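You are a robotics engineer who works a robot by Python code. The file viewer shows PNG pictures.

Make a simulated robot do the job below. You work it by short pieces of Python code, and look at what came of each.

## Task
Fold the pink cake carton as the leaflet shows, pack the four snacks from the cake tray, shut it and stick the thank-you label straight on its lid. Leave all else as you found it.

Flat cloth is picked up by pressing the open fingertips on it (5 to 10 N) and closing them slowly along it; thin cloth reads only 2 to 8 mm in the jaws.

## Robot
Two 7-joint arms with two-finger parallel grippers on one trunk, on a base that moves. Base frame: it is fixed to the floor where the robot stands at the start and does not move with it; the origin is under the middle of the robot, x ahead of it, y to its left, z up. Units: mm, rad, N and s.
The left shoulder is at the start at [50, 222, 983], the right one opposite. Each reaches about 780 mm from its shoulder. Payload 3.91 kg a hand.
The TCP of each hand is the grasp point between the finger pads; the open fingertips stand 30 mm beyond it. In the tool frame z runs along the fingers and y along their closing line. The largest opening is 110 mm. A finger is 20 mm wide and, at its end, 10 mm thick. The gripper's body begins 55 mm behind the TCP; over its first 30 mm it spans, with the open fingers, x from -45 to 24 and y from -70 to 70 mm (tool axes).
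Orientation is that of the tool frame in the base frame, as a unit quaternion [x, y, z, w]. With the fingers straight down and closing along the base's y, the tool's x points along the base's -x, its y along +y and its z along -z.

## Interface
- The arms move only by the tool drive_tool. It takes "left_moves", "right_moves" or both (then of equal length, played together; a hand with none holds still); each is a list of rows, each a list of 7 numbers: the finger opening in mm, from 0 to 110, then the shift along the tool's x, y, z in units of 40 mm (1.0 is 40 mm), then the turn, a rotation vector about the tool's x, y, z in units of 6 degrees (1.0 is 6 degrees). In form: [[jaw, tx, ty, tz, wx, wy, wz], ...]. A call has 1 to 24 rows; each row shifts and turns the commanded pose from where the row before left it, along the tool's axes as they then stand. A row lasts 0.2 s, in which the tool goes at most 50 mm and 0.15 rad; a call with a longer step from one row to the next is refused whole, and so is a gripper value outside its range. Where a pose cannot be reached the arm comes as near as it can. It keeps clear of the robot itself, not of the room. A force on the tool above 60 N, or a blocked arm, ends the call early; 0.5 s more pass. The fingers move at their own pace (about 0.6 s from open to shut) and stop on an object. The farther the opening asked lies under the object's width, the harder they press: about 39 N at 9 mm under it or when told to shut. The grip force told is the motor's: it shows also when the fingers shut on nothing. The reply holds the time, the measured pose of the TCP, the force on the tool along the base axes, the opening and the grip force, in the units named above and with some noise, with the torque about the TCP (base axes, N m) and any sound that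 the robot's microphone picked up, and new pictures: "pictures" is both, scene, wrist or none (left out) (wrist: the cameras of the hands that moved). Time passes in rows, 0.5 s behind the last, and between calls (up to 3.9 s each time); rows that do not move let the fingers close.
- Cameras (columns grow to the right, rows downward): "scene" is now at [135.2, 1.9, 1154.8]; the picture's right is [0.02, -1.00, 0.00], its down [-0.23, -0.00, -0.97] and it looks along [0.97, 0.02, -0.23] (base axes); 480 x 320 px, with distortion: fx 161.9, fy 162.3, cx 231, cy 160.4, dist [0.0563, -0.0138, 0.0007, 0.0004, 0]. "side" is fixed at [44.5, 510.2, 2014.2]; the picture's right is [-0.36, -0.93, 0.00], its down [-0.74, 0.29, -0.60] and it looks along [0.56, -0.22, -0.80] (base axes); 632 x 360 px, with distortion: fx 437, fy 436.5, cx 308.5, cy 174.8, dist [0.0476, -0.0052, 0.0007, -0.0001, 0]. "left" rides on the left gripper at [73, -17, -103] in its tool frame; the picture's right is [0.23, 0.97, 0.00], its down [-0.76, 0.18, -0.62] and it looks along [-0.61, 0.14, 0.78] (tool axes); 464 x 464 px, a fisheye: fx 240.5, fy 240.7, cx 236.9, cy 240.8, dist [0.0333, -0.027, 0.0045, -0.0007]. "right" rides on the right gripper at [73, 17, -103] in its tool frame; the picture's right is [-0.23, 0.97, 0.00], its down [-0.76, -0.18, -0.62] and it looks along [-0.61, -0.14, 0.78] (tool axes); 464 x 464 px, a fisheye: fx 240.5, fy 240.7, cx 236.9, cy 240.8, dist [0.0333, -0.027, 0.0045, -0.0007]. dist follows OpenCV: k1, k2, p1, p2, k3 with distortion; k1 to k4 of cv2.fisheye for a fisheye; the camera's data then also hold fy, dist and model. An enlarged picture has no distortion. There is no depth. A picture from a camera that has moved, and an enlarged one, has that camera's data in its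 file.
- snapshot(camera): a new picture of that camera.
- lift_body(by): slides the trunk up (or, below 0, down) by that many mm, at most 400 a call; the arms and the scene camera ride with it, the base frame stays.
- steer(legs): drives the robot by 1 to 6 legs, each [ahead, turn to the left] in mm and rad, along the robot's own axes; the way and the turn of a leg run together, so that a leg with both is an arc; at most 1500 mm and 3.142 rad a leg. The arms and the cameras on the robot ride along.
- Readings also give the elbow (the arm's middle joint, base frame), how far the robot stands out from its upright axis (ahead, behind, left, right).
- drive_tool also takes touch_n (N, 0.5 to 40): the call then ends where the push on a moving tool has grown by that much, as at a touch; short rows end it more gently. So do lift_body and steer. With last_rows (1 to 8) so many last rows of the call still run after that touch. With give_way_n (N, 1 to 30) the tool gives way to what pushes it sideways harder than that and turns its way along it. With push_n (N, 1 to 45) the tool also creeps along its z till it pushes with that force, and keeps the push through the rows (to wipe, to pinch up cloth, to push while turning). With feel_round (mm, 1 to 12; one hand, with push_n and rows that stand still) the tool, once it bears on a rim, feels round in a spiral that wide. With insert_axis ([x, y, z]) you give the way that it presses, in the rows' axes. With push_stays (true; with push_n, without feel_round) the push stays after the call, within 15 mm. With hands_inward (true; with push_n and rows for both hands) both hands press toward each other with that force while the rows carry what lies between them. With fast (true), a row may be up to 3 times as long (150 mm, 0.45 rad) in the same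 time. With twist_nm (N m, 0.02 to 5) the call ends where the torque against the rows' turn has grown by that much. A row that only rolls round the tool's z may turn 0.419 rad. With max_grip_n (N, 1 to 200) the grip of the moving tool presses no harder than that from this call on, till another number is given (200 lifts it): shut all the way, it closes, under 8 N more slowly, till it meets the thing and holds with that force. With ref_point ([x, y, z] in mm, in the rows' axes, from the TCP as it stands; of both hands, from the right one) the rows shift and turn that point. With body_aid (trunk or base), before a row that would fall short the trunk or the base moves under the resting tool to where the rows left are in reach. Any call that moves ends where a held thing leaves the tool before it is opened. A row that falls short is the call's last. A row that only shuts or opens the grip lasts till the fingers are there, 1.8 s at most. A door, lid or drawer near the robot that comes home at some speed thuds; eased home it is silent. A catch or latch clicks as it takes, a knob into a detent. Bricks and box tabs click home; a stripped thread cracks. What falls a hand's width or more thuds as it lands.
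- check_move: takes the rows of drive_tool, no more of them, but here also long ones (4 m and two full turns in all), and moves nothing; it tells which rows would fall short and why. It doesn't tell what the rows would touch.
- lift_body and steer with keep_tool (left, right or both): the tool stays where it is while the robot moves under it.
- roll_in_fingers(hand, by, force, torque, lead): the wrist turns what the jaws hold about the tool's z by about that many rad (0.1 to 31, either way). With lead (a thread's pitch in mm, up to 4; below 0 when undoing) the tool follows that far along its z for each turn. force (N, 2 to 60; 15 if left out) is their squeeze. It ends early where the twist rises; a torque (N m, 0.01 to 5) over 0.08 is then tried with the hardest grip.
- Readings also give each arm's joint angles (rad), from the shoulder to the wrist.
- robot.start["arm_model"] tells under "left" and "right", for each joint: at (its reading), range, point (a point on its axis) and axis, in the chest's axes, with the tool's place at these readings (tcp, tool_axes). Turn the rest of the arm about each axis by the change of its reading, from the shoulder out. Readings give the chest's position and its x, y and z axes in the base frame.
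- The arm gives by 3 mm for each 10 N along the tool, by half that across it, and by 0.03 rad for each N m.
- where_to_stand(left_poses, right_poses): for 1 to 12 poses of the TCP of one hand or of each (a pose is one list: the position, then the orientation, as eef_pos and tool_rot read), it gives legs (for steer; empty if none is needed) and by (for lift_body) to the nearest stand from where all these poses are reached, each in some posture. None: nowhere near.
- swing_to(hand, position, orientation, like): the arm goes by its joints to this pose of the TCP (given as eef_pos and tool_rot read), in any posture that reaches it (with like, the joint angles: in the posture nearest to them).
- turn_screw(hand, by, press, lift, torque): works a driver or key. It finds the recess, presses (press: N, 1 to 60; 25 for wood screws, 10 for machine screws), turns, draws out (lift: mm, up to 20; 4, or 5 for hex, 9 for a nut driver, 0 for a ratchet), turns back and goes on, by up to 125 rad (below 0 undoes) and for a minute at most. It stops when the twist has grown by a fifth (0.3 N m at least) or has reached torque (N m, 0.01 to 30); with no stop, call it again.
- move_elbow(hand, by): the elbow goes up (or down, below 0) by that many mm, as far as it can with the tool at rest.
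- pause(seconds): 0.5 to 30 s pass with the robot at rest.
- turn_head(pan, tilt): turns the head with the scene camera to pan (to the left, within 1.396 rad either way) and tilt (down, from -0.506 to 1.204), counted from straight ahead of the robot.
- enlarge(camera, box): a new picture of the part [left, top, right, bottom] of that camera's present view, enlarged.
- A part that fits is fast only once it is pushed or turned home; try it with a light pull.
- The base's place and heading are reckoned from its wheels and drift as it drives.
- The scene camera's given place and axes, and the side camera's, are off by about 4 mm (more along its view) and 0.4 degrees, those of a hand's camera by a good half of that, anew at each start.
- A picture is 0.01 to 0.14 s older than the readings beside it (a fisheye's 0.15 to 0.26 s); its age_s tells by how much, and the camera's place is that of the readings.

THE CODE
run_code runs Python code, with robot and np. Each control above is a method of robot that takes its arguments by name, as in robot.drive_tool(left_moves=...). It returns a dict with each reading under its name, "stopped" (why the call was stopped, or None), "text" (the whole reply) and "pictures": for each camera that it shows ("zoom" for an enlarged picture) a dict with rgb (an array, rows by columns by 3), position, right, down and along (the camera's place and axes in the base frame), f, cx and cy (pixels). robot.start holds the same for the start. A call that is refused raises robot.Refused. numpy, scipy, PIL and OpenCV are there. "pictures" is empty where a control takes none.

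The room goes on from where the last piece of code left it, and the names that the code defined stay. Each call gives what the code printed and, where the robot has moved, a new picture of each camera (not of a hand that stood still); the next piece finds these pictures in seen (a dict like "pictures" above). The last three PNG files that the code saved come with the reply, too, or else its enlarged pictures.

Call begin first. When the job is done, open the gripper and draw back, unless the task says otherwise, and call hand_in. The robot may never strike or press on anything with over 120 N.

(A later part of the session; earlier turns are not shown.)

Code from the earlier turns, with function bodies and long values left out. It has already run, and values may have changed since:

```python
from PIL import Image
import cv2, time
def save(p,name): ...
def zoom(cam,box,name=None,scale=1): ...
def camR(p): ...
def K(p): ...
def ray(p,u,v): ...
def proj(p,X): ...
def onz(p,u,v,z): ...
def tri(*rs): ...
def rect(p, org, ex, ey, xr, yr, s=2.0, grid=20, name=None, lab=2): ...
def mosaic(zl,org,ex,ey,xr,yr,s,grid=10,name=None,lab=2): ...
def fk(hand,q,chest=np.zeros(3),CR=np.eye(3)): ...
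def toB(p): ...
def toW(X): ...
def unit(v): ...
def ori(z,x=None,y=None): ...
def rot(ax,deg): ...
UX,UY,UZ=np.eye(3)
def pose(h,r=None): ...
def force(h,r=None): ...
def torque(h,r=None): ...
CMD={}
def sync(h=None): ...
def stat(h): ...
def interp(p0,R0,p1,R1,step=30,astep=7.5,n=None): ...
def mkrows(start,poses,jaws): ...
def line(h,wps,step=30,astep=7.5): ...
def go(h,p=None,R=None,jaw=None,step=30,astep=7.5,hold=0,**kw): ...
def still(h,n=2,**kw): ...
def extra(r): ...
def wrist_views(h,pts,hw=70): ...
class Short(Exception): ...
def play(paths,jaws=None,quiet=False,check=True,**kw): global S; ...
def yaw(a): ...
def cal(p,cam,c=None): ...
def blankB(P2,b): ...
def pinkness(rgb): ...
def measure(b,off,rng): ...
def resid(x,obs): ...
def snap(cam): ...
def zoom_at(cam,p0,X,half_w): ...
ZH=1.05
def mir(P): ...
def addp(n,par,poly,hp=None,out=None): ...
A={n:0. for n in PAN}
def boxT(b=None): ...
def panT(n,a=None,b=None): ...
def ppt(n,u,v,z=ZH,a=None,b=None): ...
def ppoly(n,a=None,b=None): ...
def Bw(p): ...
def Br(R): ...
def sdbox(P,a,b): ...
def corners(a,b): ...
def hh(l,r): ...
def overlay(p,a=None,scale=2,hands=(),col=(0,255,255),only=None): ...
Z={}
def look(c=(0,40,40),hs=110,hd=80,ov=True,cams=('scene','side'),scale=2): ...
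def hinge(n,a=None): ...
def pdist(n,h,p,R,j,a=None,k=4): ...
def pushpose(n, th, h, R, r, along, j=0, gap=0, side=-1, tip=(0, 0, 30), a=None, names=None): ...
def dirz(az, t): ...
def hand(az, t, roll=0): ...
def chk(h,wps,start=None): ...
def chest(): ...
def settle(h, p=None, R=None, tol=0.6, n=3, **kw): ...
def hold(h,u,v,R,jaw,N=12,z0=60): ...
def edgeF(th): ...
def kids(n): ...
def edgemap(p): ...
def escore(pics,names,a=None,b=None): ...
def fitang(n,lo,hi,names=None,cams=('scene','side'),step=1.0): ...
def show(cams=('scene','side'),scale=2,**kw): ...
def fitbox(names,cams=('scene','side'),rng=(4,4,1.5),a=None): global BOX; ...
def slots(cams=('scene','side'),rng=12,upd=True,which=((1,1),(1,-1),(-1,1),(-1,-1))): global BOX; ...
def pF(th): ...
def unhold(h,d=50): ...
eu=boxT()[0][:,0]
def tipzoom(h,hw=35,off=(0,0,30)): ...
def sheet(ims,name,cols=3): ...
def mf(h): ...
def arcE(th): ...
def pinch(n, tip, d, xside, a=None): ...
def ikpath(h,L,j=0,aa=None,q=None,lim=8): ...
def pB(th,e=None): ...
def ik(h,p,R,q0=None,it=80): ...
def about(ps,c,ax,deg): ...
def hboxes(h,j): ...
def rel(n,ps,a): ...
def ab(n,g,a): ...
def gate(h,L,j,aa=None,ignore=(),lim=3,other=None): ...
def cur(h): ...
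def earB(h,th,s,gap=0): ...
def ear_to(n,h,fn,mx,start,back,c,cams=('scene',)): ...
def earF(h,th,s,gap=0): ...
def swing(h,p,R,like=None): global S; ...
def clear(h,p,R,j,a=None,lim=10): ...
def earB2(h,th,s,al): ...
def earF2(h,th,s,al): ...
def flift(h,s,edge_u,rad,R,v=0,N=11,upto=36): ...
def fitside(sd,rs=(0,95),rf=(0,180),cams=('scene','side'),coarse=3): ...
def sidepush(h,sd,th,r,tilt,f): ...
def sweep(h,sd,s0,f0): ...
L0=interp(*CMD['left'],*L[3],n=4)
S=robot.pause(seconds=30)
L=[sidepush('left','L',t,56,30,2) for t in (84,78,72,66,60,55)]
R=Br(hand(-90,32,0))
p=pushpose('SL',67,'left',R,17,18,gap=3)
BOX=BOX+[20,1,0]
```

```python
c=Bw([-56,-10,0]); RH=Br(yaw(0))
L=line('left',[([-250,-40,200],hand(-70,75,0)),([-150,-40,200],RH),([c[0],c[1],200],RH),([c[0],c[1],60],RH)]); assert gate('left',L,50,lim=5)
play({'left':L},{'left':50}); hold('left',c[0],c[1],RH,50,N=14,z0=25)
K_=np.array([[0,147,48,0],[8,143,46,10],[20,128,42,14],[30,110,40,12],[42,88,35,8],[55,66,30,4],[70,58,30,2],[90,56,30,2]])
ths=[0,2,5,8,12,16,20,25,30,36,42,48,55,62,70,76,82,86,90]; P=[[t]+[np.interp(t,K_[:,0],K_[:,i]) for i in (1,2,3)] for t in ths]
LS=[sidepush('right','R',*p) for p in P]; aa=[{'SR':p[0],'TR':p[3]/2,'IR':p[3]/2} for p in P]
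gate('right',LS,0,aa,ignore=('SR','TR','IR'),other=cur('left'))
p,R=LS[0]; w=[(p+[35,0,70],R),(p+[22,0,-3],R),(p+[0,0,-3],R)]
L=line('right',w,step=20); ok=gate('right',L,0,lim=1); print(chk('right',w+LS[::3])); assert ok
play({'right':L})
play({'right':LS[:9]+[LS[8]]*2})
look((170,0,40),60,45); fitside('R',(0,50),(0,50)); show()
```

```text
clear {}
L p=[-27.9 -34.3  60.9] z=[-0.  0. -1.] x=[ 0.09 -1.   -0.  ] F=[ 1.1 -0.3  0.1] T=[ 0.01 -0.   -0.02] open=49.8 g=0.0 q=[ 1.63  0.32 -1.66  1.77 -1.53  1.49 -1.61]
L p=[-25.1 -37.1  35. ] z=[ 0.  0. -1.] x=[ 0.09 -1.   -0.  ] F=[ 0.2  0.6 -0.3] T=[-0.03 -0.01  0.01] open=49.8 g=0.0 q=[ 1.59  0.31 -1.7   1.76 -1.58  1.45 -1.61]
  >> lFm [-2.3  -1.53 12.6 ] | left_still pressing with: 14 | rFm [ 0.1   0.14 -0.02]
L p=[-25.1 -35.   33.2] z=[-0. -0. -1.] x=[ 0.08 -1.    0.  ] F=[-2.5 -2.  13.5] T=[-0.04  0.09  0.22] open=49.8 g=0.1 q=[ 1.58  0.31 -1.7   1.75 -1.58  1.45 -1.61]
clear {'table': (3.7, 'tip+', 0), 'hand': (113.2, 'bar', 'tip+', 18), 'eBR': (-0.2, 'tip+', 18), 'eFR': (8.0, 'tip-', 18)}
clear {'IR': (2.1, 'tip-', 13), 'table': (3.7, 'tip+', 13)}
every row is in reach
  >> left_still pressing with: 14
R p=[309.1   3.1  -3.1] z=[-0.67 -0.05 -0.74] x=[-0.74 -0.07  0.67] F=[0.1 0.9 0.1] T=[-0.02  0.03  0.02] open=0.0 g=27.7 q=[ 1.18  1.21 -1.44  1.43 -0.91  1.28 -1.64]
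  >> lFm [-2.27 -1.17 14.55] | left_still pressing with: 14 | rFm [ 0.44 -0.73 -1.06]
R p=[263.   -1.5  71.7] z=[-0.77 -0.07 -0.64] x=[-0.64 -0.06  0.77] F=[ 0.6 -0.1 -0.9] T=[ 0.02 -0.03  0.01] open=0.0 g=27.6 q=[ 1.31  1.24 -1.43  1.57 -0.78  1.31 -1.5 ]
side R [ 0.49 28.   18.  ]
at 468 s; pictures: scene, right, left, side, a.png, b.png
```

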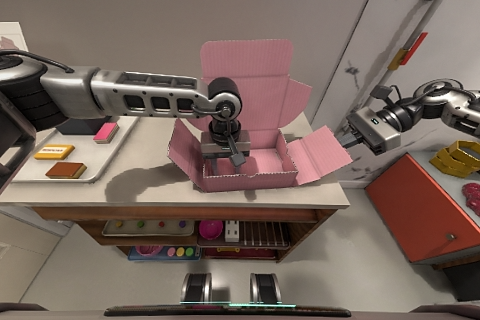

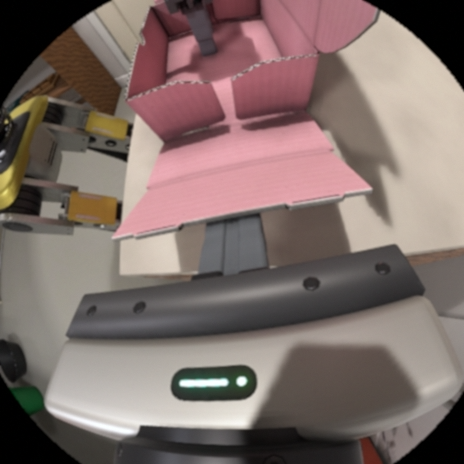

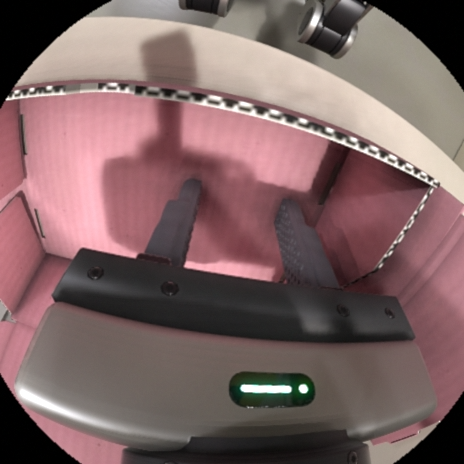

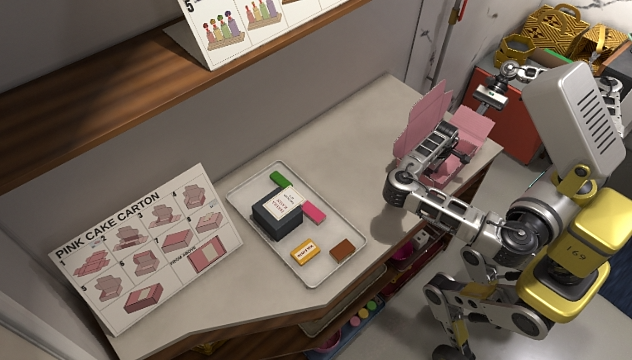

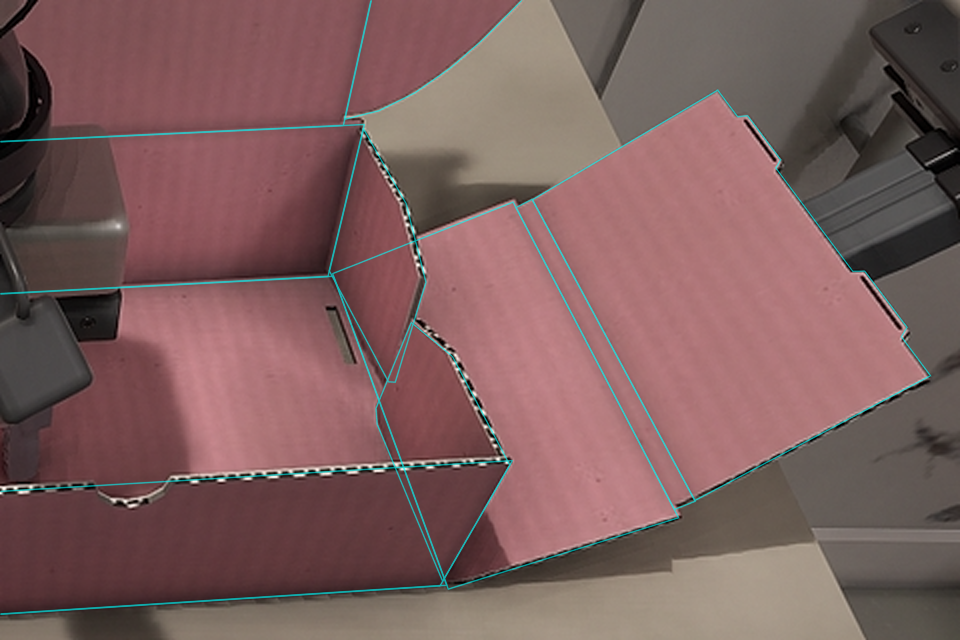

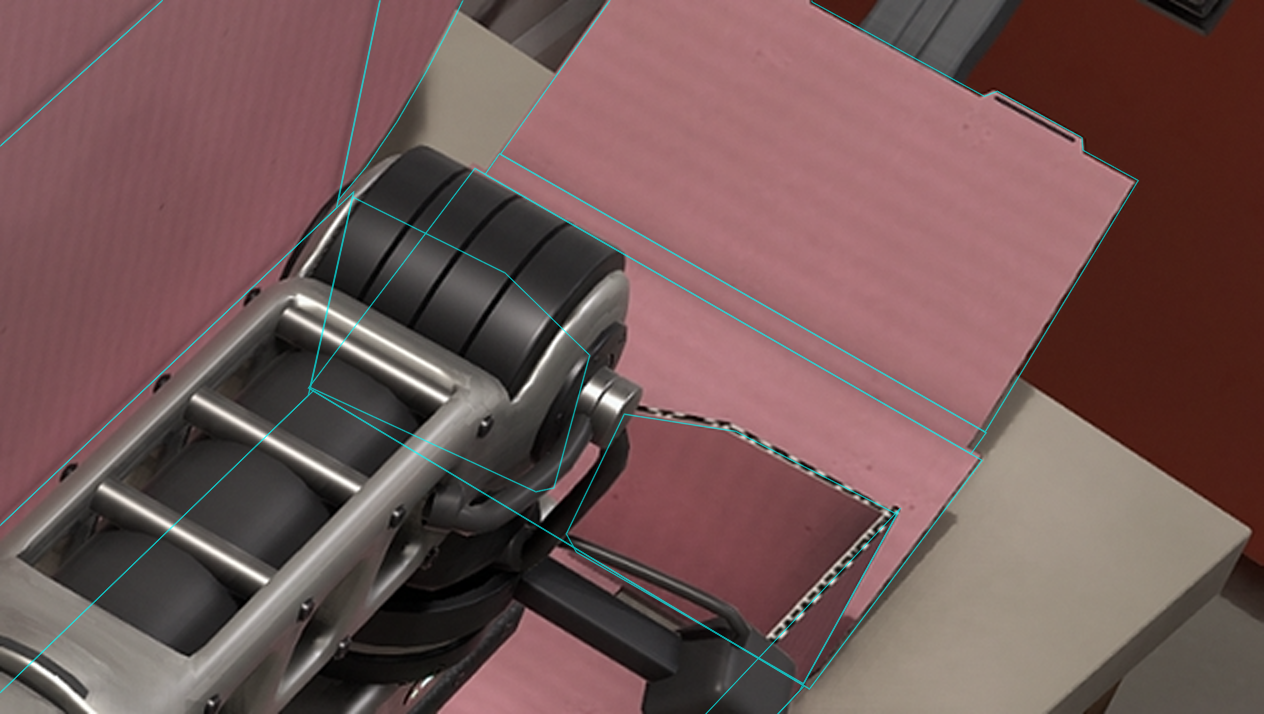

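```python
play({'right':LS[9:]+[LS[-1]]*3})
look((130,0,60),60,45); fitside('R',(80,95),(0,20))
S=robot.pause(seconds=20); extra(S)
L=[sidepush('right','R',t,56,30,2) for t in (84,78,72,66,60,52)]
play({'right':L})
sync('right'); p,R=CMD['right']; go('right',p-R[:,2]*50)
look((130,0,60),70,50); fitside('R',(50,90),(0,20)); fitang('eFR',80,105); fitang('eBR',80,105); fitang('B',75,95,names=['B','lid']); fitang('F',80,95); show()
```

```text
>> lFm [-2.28 -1.92 14.46] | left_still pressing with: 14 | rFm [ 1.21  0.24 -0.6 ]
R p=[176.1  -8.2  71.3] z=[-0.86 -0.07 -0.5 ] x=[-0.5  -0.04  0.87] F=[ 0.9  1.  -0.5] T=[ 0.   -0.04  0.02] open=0.0 g=27.3 q=[ 1.26  1.15 -1.45  1.71 -0.67  1.09 -1.46]
side R [ 0.41 89.    0.  ]
  >> lFm [-2.17 -1.56 14.91] | left_still pressing with: 14 | rFm [ 1.03  0.63 -0.06]
  >> left_still pressing with: 14
R p=[210.3  -6.4  52.9] z=[-0.86 -0.07 -0.5 ] x=[-0.5  -0.04  0.87] F=[ 0.2 -0.3 -0.3] T=[ 0.02 -0.02 -0.04] open=0.0 g=27.8 q=[ 1.21  1.18 -1.44  1.61 -0.63  1.17 -1.57]
  >> left_still pressing with: 14
R p=[255.2  -3.6  77.6] z=[-0.86 -0.07 -0.5 ] x=[-0.5  -0.04  0.87] F=[ 0.2 -0.2 -0.2] T=[-0.01 -0.03  0.01] open=0.0 g=27.2 q=[ 1.24  1.23 -1.4   1.53 -0.61  1.31 -1.6 ]
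side R [ 0.41 67.    0.  ]
eFR 95.0 score 0.437 median 0.348
eBR 89.0 score 0.329 median 0.263
B 85.0 score 0.208 median 0.175
F 87.0 score 0.268 median 0.203
at 493 s; pictures: scene, right, side, a.png, b.png
```

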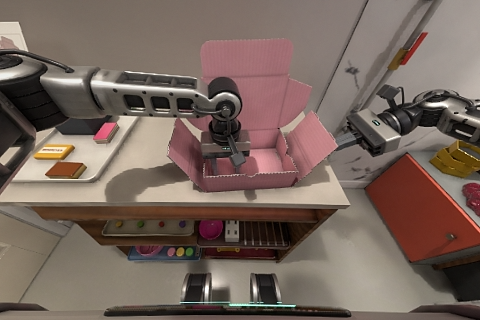

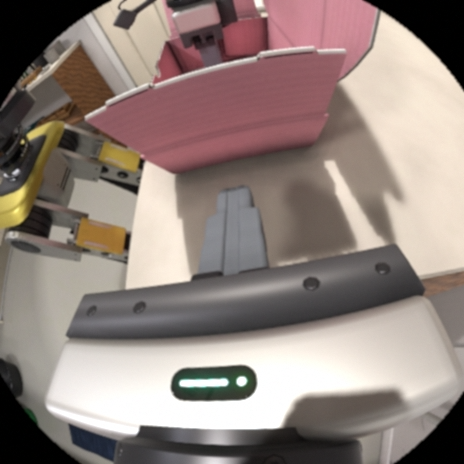

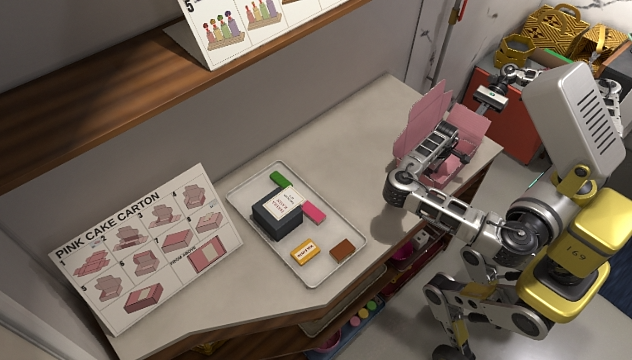

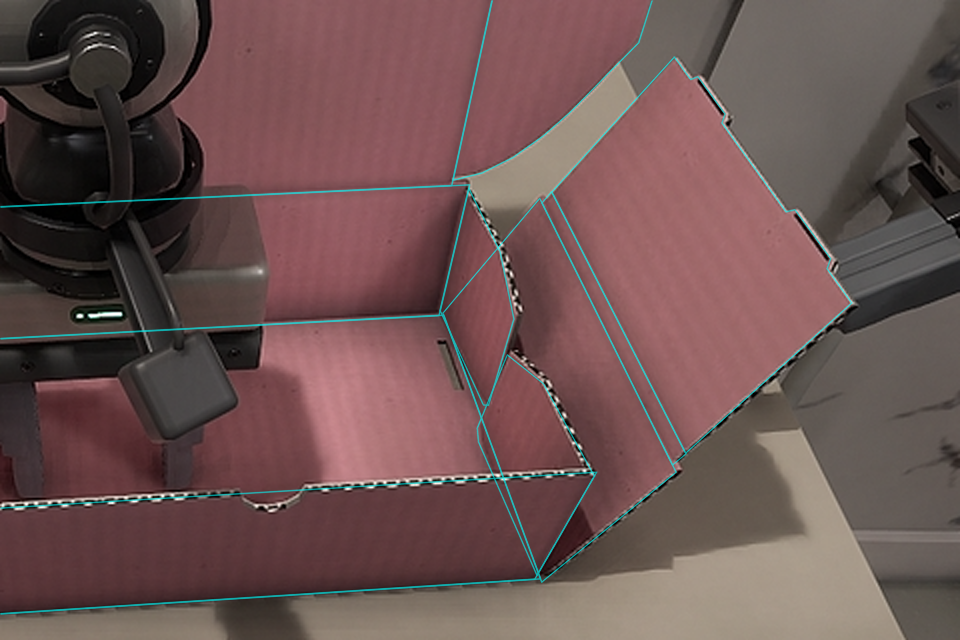

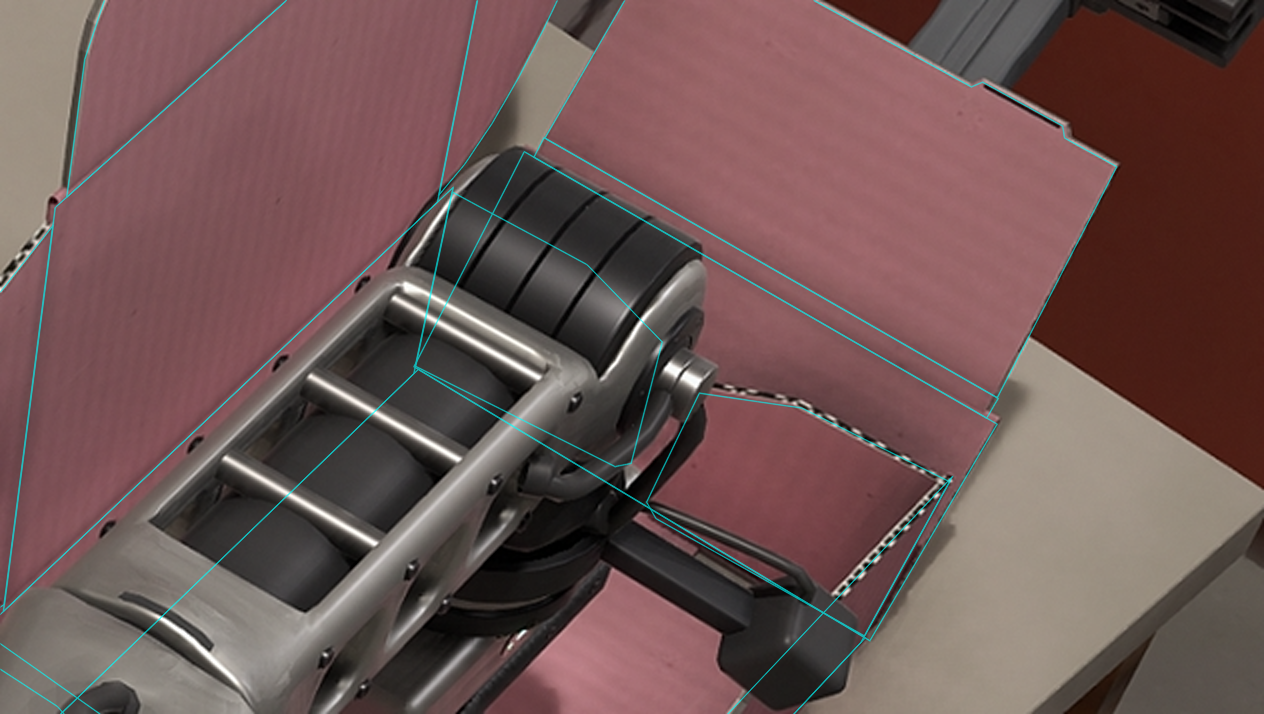

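```python
def rollpose(sd,S_,f,r,j=None,gapQ=3):
    s=1 if sd=='R' else -1; a={'S'+sd:S_,'T'+sd:f/2,'I'+sd:f/2}
    X=ppt('I'+sd,s*(193+r),0,ZH,a); _,e,nn,_=hinge('I'+sd,a); eo=boxT()[0][:,0]*s
    off=1.05+5*abs(nn@eo)
    if S_+f<90: off+=(72-r)*np.sin(np.radians(90-S_-f))
    P=X-nn*off
    uP=(P-boxT()[1])@eo+5
    if j is None: j=114.3+gapQ-uP
    return (P+eo*(j/2+5)+UZ*30,Br(yaw(0))),j,a
def rollA(sd):
    K_=[(58,0,58),(66,0,58),(74,2,57),(82,6,56),(88,12,56),(90,22,55),(90,34,55),(90,46,54),(90,58,53),(90,70,52),(90,80,51),(90,90,50),(90,98,50),(90,106,50)]
    o=[rollpose(sd,*k,j=64) for k in K_]; return [x[0] for x in o],[x[2] for x in o]
LA,aa=rollA('R'); print(np.array([l[0] for l in LA]).round(0).tolist())
ok=gate('right',LA,64,aa,ignore=('IR',),other=cur('left'))
p,R=LA[0]; w=[(p+[25,-10,25],R),(p,R)]; L=line('right',w,step=15)
ok&=gate('right',L,0,lim=3); print(chk('right',w+LA[::2])); assert ok
play({'right':L[:-2]}); play({'right':L[-2:]},{'right':64})
play({'right':LA[:8]+[LA[7]]*3})
look((110,0,70),60,45); fitside('R',(80,95),(25,70)); show()
```

```text
[[261.0, -1.0, 141.0], [244.0, -2.0, 153.0], [222.0, -4.0, 161.0], [197.0, -6.0, 166.0], [176.0, -8.0, 167.0], [161.0, -9.0, 164.0], [149.0, -10.0, 159.0], [139.0, -11.0, 151.0], [131.0, -11.0, 141.0], [126.0, -12.0, 130.0], [123.0, -12.0, 120.0], [123.0, -12.0, 110.0], [123.0, -12.0, 104.0], [124.0, -12.0, 97.0]]
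clear {'hand': (39.3, 'bar', 'bar', 13), 'SR': (13.3, 'tip-', 12), 'TR': (13.3, 'tip-', 12)}
clear {}
every row is in reach
  >> left_still pressing with: 14
R p=[279.2  -7.2 157.5] z=[ 0.  0. -1.] x=[ 0.08 -1.   -0.  ] F=[ 0.1 -0.4  0.5] T=[-0.02 -0.02  0.  ] open=0.0 g=27.4 q=[ 1.65  1.07 -1.37  1.83 -1.46  1.82 -2.44]
  >> left_still pressing with: 14
R p=[261.5  -1.3 141.3] z=[ 0.    0.01 -1.  ] x=[ 0.08 -1.   -0.01] F=[ 0.2  0.2 -0.3] T=[-0.01 -0.04 -0.01] open=63.8 g=0.0 q=[ 1.62  1.03 -1.38  1.83 -1.49  1.78 -2.4 ]
  >> lFm [-1.89 -1.31 13.53] | left_still pressing with: 14 | rFm [2.01 0.39 0.57]
R p=[140.1 -10.1 151.3] z=[ 0.  0. -1.] x=[ 0.08 -1.   -0.  ] F=[1.3 0.5 0.4] T=[ 0.01 -0.06 -0.05] open=63.6 g=0.0 q=[ 1.69  0.72 -1.41  1.85 -1.42  1.77 -2.07]
side R [ 0.46 90.   44.  ]
at 500 s; pictures: scene, right, side, a.png, b.png
```

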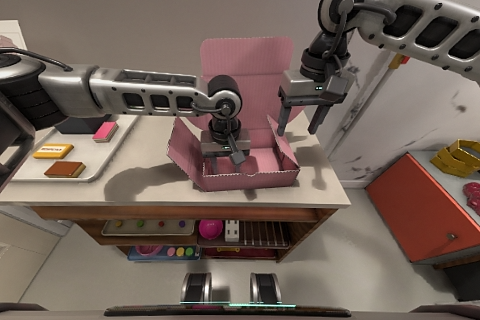

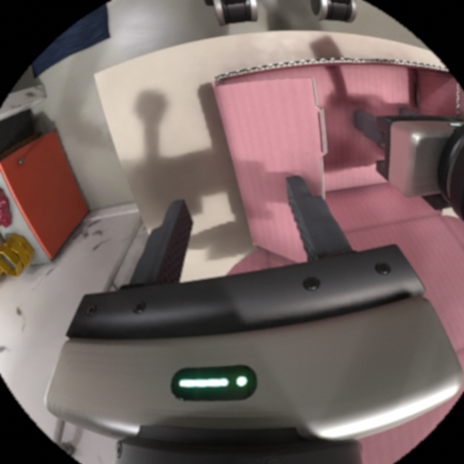

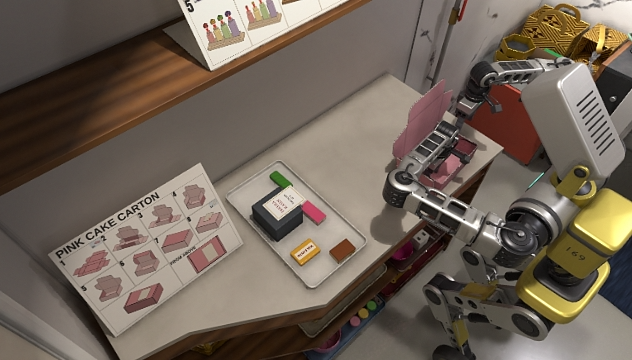

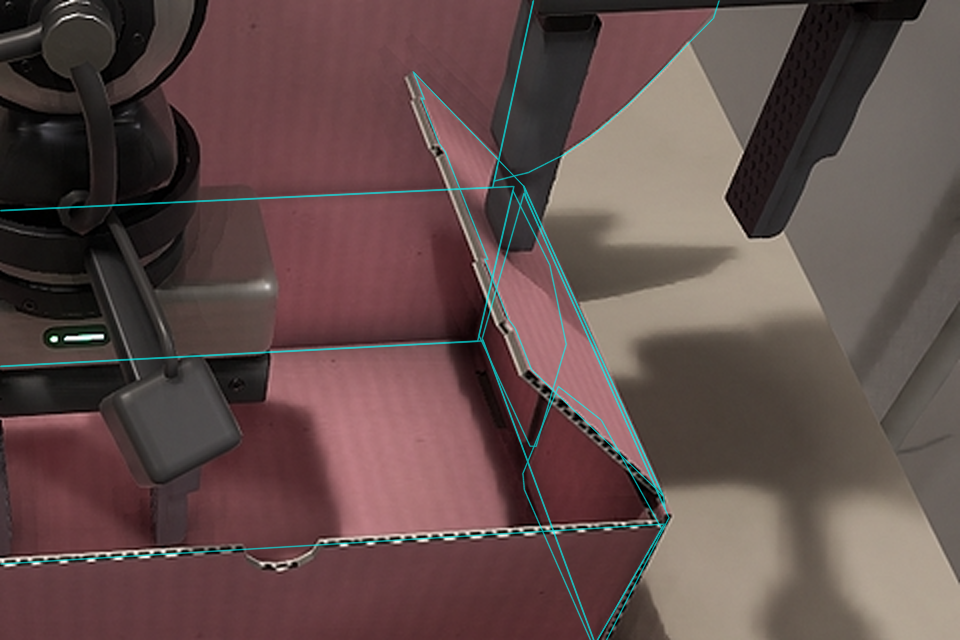

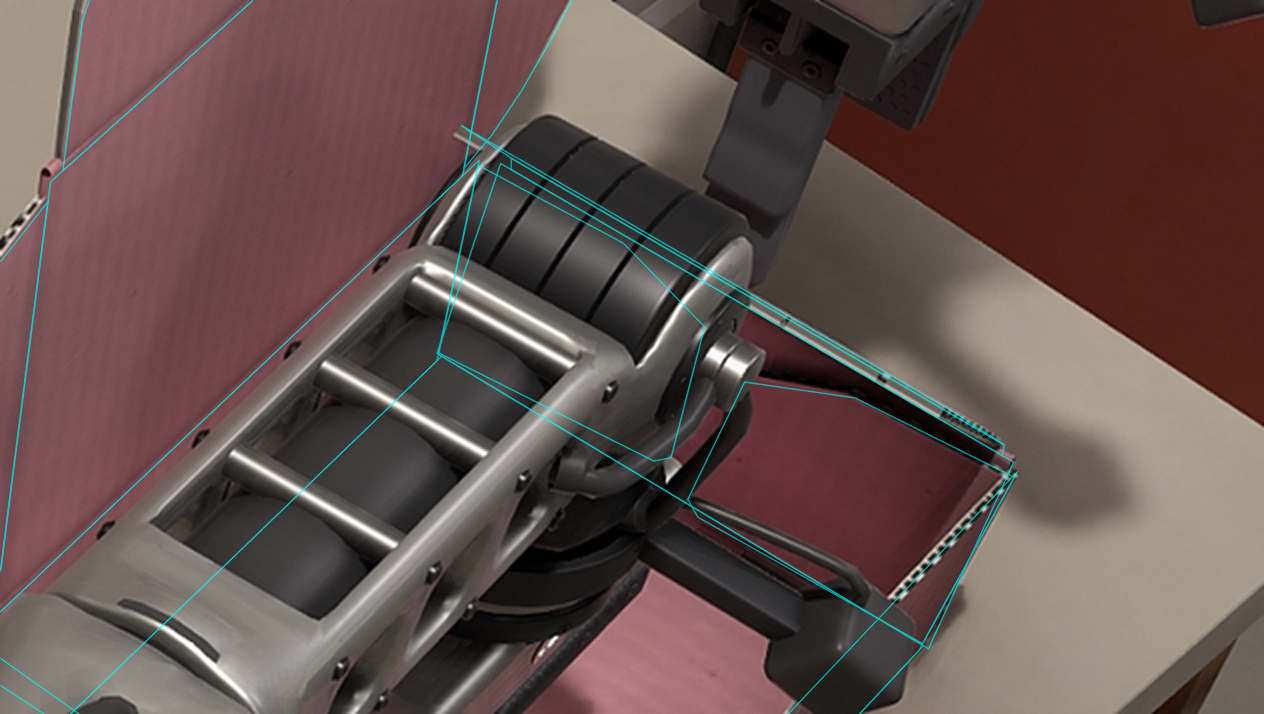

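```python
def rollB(sd,K_):
    o=[rollpose(sd,90,f,r,gapQ=g) for f,r,g in K_]; return [x[0] for x in o],[x[1] for x in o],[x[2] for x in o]
KB=[(110,50,10),(114,50,8),(118,51,6),(122,51,4),(126,52,3),(130,52,2),(135,53,2),(140,54,1.5)]
LB,JB,ab_=rollB('R',KB); print(np.round(JB,1)); gate('right',LB,JB,ab_,ignore=('IR',),other=cur('left'))
play({'right':LA[8:]+[LA[-1]]*2})
look((110,0,50),50,45,cams=('scene',)); fitside('R',(80,95),(85,125),cams=('scene',)); 
play({'right':LB+[LB[-1]]*3},{'right':JB},max_grip_n=20)
look((110,0,50),50,45); fitside('R',(80,95),(120,160),cams=('scene',)); show()
```

```text
[59.6 56.7 54.5 51.2 49.5 46.8 45.  42.4]
clear {'eBR': (2.8, 'tip-', 7), 'SR': (1.7, 'fin-', 7), 'TR': (1.8, 'fin-', 7), 'hand': (32.4, 'bar', 'bar', 4), 'eFR': (9.9, 'tip-', 7)}
  >> lFm [-1.61 -1.49 14.45] | left_still pressing with: 14 | rFm [-0.99  0.63  1.92]
R p=[123.4 -12.   96.9] z=[ 0.    0.01 -1.  ] x=[ 0.08 -1.   -0.01] F=[-1.  2.  2.] T=[ 0.02  0.07 -0.04] open=63.9 g=0.3 q=[ 1.59  0.69 -1.47  1.88 -1.53  1.67 -2.03]
side R [  0.38  87.   106.  ]
  >> lFm [-1.07 -1.09 12.88] | left_still pressing with: 14 | rFm [-2.18 -0.44  1.47]
R p=[121.9 -11.7  69.4] z=[-0.01  0.   -1.  ] x=[ 0.08 -1.   -0.  ] F=[-1.8  0.4  1.2] T=[-0.05  0.08  0.02] open=42.5 g=1.3 q=[ 1.53  0.69 -1.5   1.88 -1.58  1.62 -2.03]
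side R [  0.29  89.   136.  ]
at 504 s; pictures: scene, right, side, a.png, b.png
```

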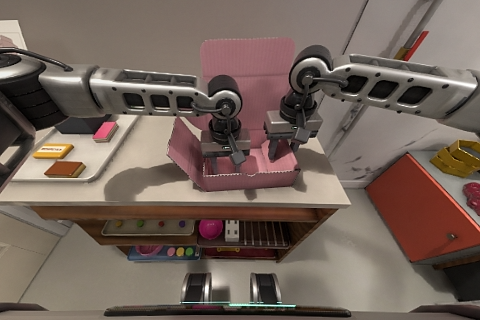

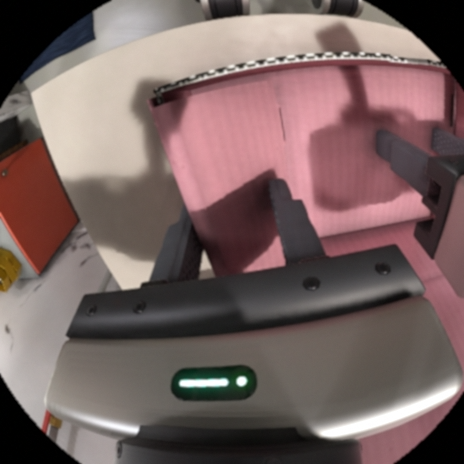

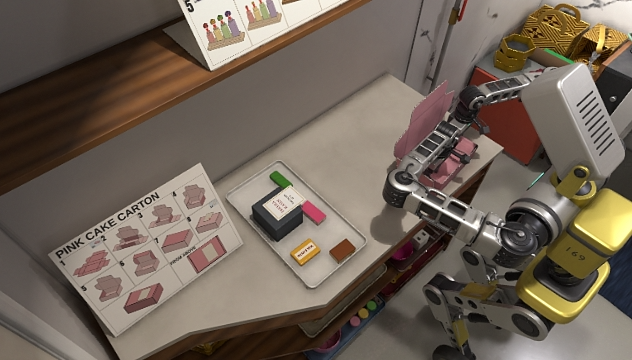

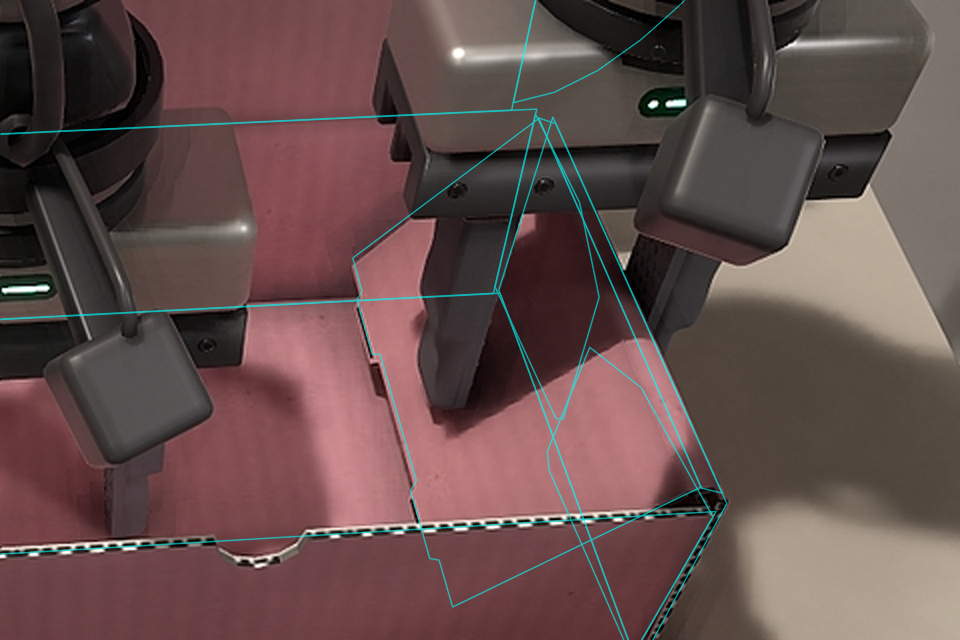

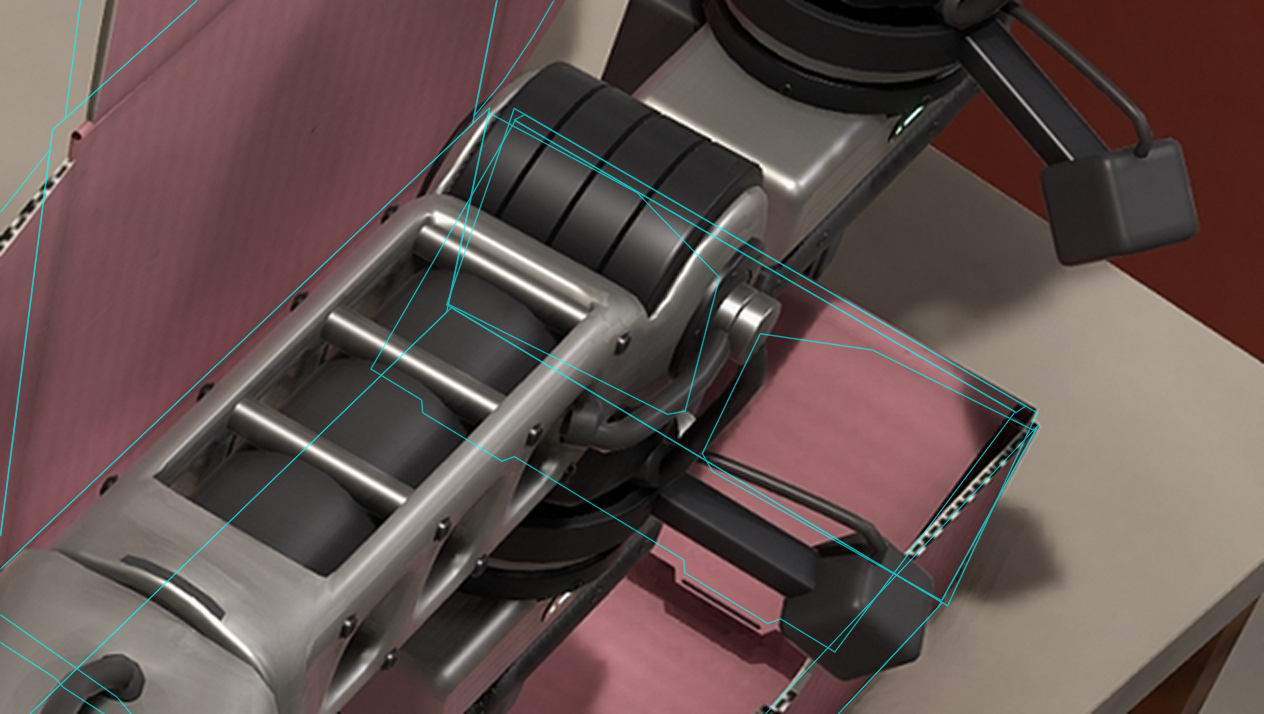

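```python
KC=[(145,55,1),(150,56,0.5),(155,57,0.5),(160,58,0),(165,59,0)]
LC,JC,ac=rollB('R',KC); print(np.round(JC,1))
play({'right':LC+[LC[-1]]*3},{'right':JC},max_grip_n=25)
save(tipzoom('right',110),'b.png')
KD=[(170,60,0),(174,60,0),(177,60,0),(180,60,0)]
LD,JD,ad=rollB('R',KD); print(np.round(JD,1))
play({'right':LD+[LD[-1]]*4},{'right':JD},max_grip_n=25)
A.update(ad[-1])
look((110,0,50),50,45,cams=('scene',)); save(tipzoom('right',110),'c.png')
```

```text
[39.3 35.7 32.3 27.9 23.7]
  >> lFm [-0.59 -0.04 14.45] | left_still pressing with: 14 | rFm [-0.23 -0.99 13.68]
R p=[130. -11.  58.] z=[-0.01  0.01 -1.  ] x=[ 0.08 -1.   -0.01] F=[-1.  -0.7 13.4] T=[-0.04  0.12 -0.06] open=25.4 g=7.8 q=[ 1.51  0.71 -1.51  1.89 -1.61  1.6  -2.05]
[19.1 15.1 12.   8.8]
  >> lFm [ 0.91  0.64 13.97] | left_still pressing with: 14 | rFm [-12.29  -1.63  21.88]
R p=[131.8 -10.   57.1] z=[-0.03  0.01 -1.  ] x=[ 0.08 -1.   -0.01] F=[-12.1  -0.8  22.2] T=[-0.08  0.54 -0.13] open=23.1 g=21.0 q=[ 1.5   0.73 -1.5   1.89 -1.61  1.58 -2.07]
at 507 s; pictures: scene, right, side, b.png, a.png, c.png
```

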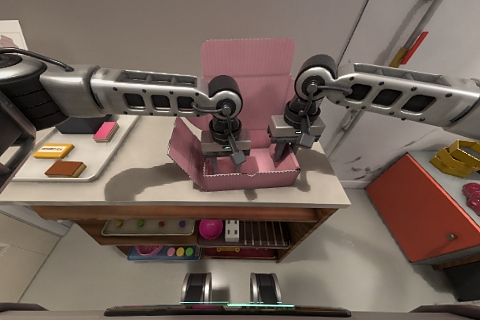

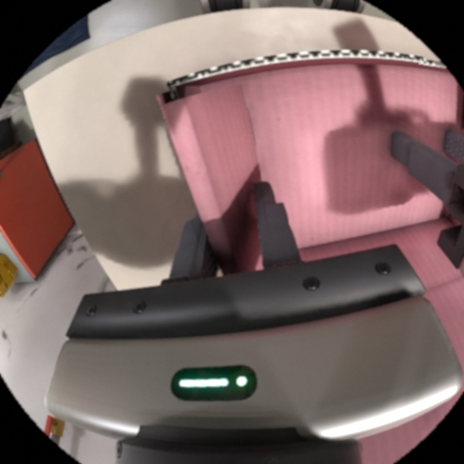

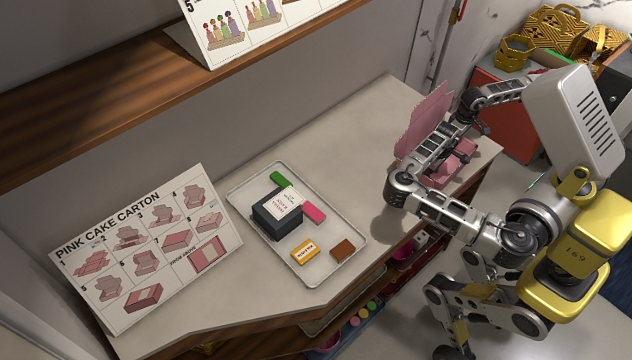

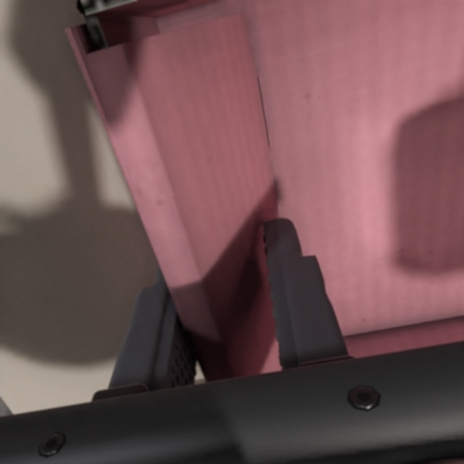

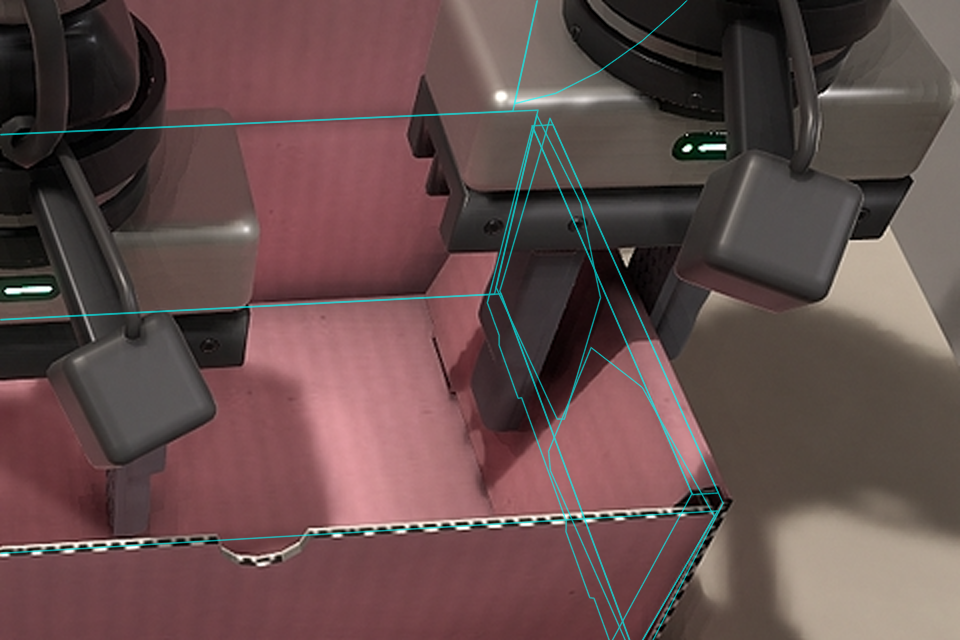

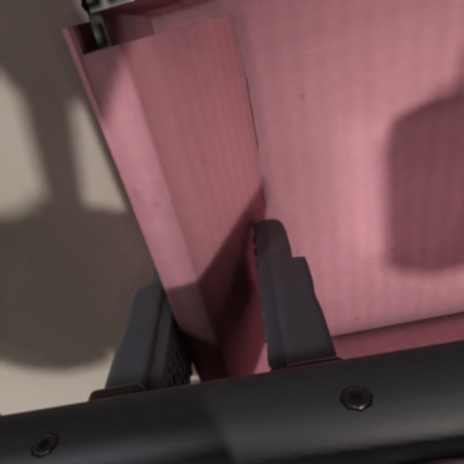

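```python
eo=boxT()[0][:,0]
pm,Rm=pose('right'); print(CMD['right'][0],pm)
go('right',Bw([101.5,0,58]),jaw=27,step=3,hold=3)
p0=snap('right'); z1=zoom_at('right',p0,toB(Bw([105,-70,70])),30)
z2=zoom_at('right',p0,toB(Bw([90,-45,2])),40)
Z['scene']=zoom_at('scene',snap('scene'),toB(Bw([100,-70,65])),22)
sheet([z1,z2],'a.png',2); Image.fromarray(cv2.resize(Z['scene']['rgb'],None,fx=2,fy=2,interpolation=cv2.INTER_CUBIC)).save('b.png')
```

```text
[137.34 -10.99  44.55] [131.77  -9.95  57.1 ]
  >> lFm [-1.94 -0.01 14.26] | left_still pressing with: 14 | rFm [ 4.15 -0.53 -2.58]
R p=[130.7  -9.9  57.6] z=[ 0.  0. -1.] x=[ 0.08 -1.   -0.  ] F=[ 3.7  0.3 -2.6] T=[-0.01 -0.01 -0.01] open=27.6 g=3.8 q=[ 1.51  0.71 -1.51  1.88 -1.61  1.61 -2.05]
at 509 s; pictures: scene, right, side, a.png, b.png
```

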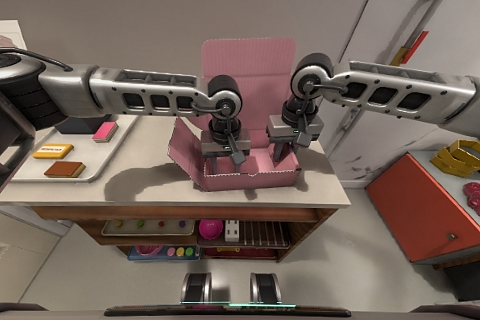

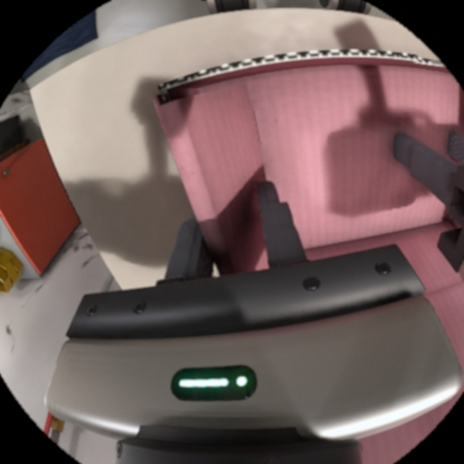

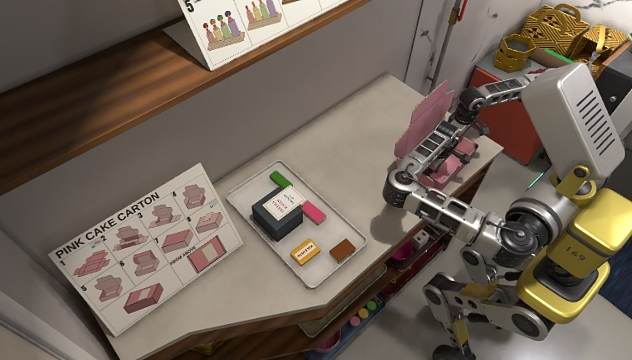

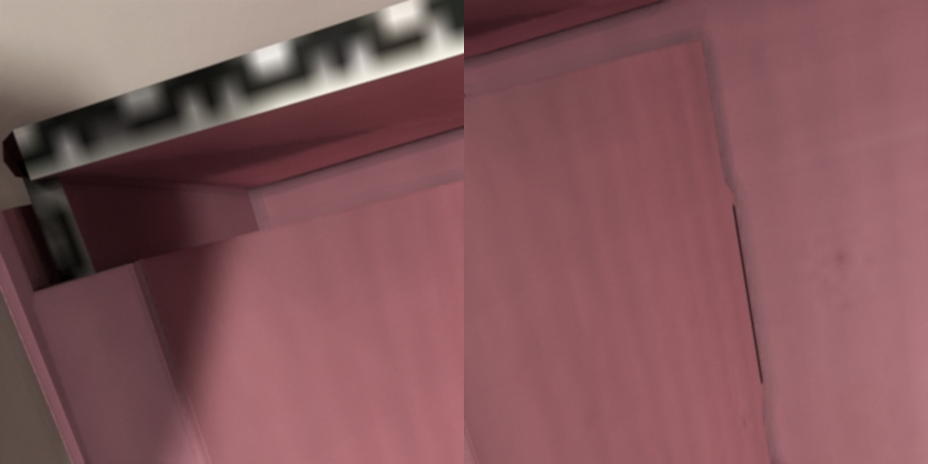

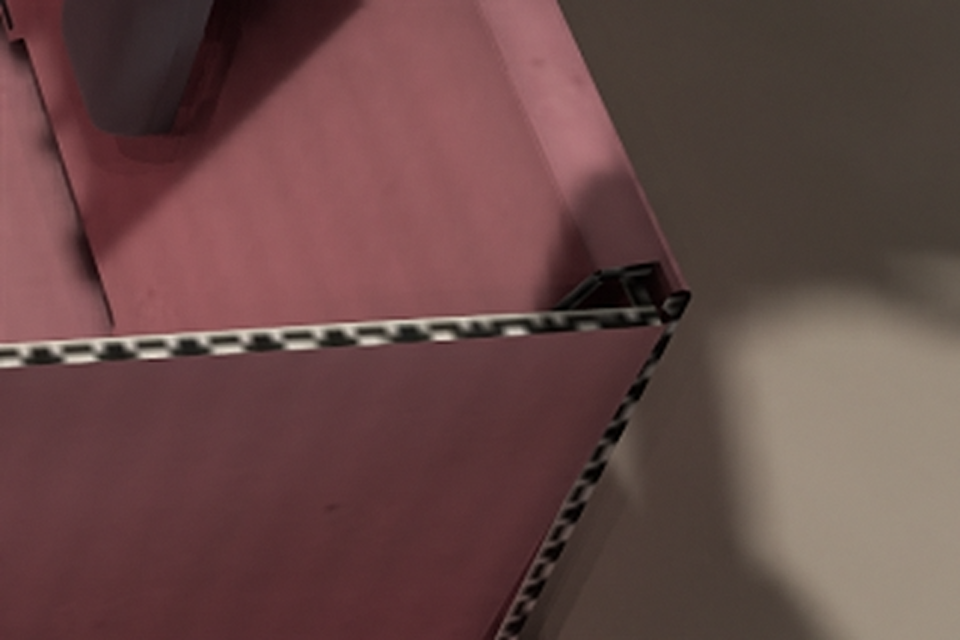

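```python
def squeeze(h,s,js,z0,dz=0.4):
    for i,j in enumerate(js):
        go(h,Bw([s*(114.6-j/2),0,z0+dz*i]),jaw=j,hold=4,max_grip_n=25)
        if np.linalg.norm(mf(h))>14: print('high'); break
squeeze('right',1,[23.5,20,16.5,13,9.5,6],58.3)
look((110,0,50),50,45,cams=('scene',),ov=False); save(tipzoom('right',110),'c.png')
```

```text
>> lFm [-2.26  0.22 14.87] | left_still pressing with: 14 | rFm [ 2.73  0.48 -1.44]
R p=[132.4 -10.2  58.5] z=[-0.  0. -1.] x=[ 0.08 -1.   -0.  ] F=[ 3.1  1.1 -1.6] T=[-0.04  0.   -0.01] open=25.3 g=5.7 q=[ 1.51  0.72 -1.51  1.89 -1.61  1.61 -2.05]
  >> lFm [-2.18  0.02 15.1 ] | left_still pressing with: 14 | rFm [ 2.52  0.96 -2.27]
R p=[134.3 -10.   58.6] z=[-0.01  0.   -1.  ] x=[ 0.08 -1.   -0.  ] F=[ 3.2  0.9 -2.5] T=[-0.02  0.21  0.03] open=23.3 g=12.6 q=[ 1.51  0.72 -1.5   1.89 -1.6   1.6  -2.06]
  >> lFm [-2.13  0.17 15.14] | left_still pressing with: 14 | rFm [ 1.37  1.27 -0.8 ]
R p=[134.5  -9.8  58.8] z=[-0.01  0.   -1.  ] x=[ 0.08 -1.   -0.  ] F=[1.6 1.4 0.1] T=[-0.05  0.36 -0.01] open=20.8 g=17.7 q=[ 1.51  0.73 -1.5   1.89 -1.6   1.6  -2.06]
  >> lFm [-1.98  0.11 15.17] | left_still pressing with: 14 | rFm [ 0.13  1.68 -1.21]
R p=[136.1 -11.6  59.1] z=[-0.02  0.   -1.  ] x=[ 0.08 -1.   -0.  ] F=[-0.4  1.  -1.7] T=[-0.03  0.5  -0.05] open=19.5 g=21.9 q=[ 1.51  0.74 -1.5   1.89 -1.6   1.6  -2.06]
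  >> lFm [-1.17  0.63 14.89] | left_still pressing with: 14 | rFm [-2.   -0.07  0.18]
R p=[137.7 -10.5  60. ] z=[-0.02  0.   -1.  ] x=[ 0.08 -1.   -0.  ] F=[-3.1  1.7  0.4] T=[-0.1   0.56 -0.03] open=16.5 g=21.9 q=[ 1.51  0.74 -1.5   1.89 -1.6   1.6  -2.07]
  >> lFm [-1.05  0.9  14.57] | left_still pressing with: 14 | rFm [-3.49 -0.86  0.84]
R p=[138.1  -9.9  59.9] z=[-0.02  0.   -1.  ] x=[ 0.08 -1.   -0.  ] F=[-3.  -1.7  1.6] T=[ 0.    0.54 -0.05] open=14.3 g=21.2 q=[ 1.51  0.74 -1.5   1.89 -1.59  1.6  -2.08]
at 516 s; pictures: scene, right, side, a.png, c.png
```

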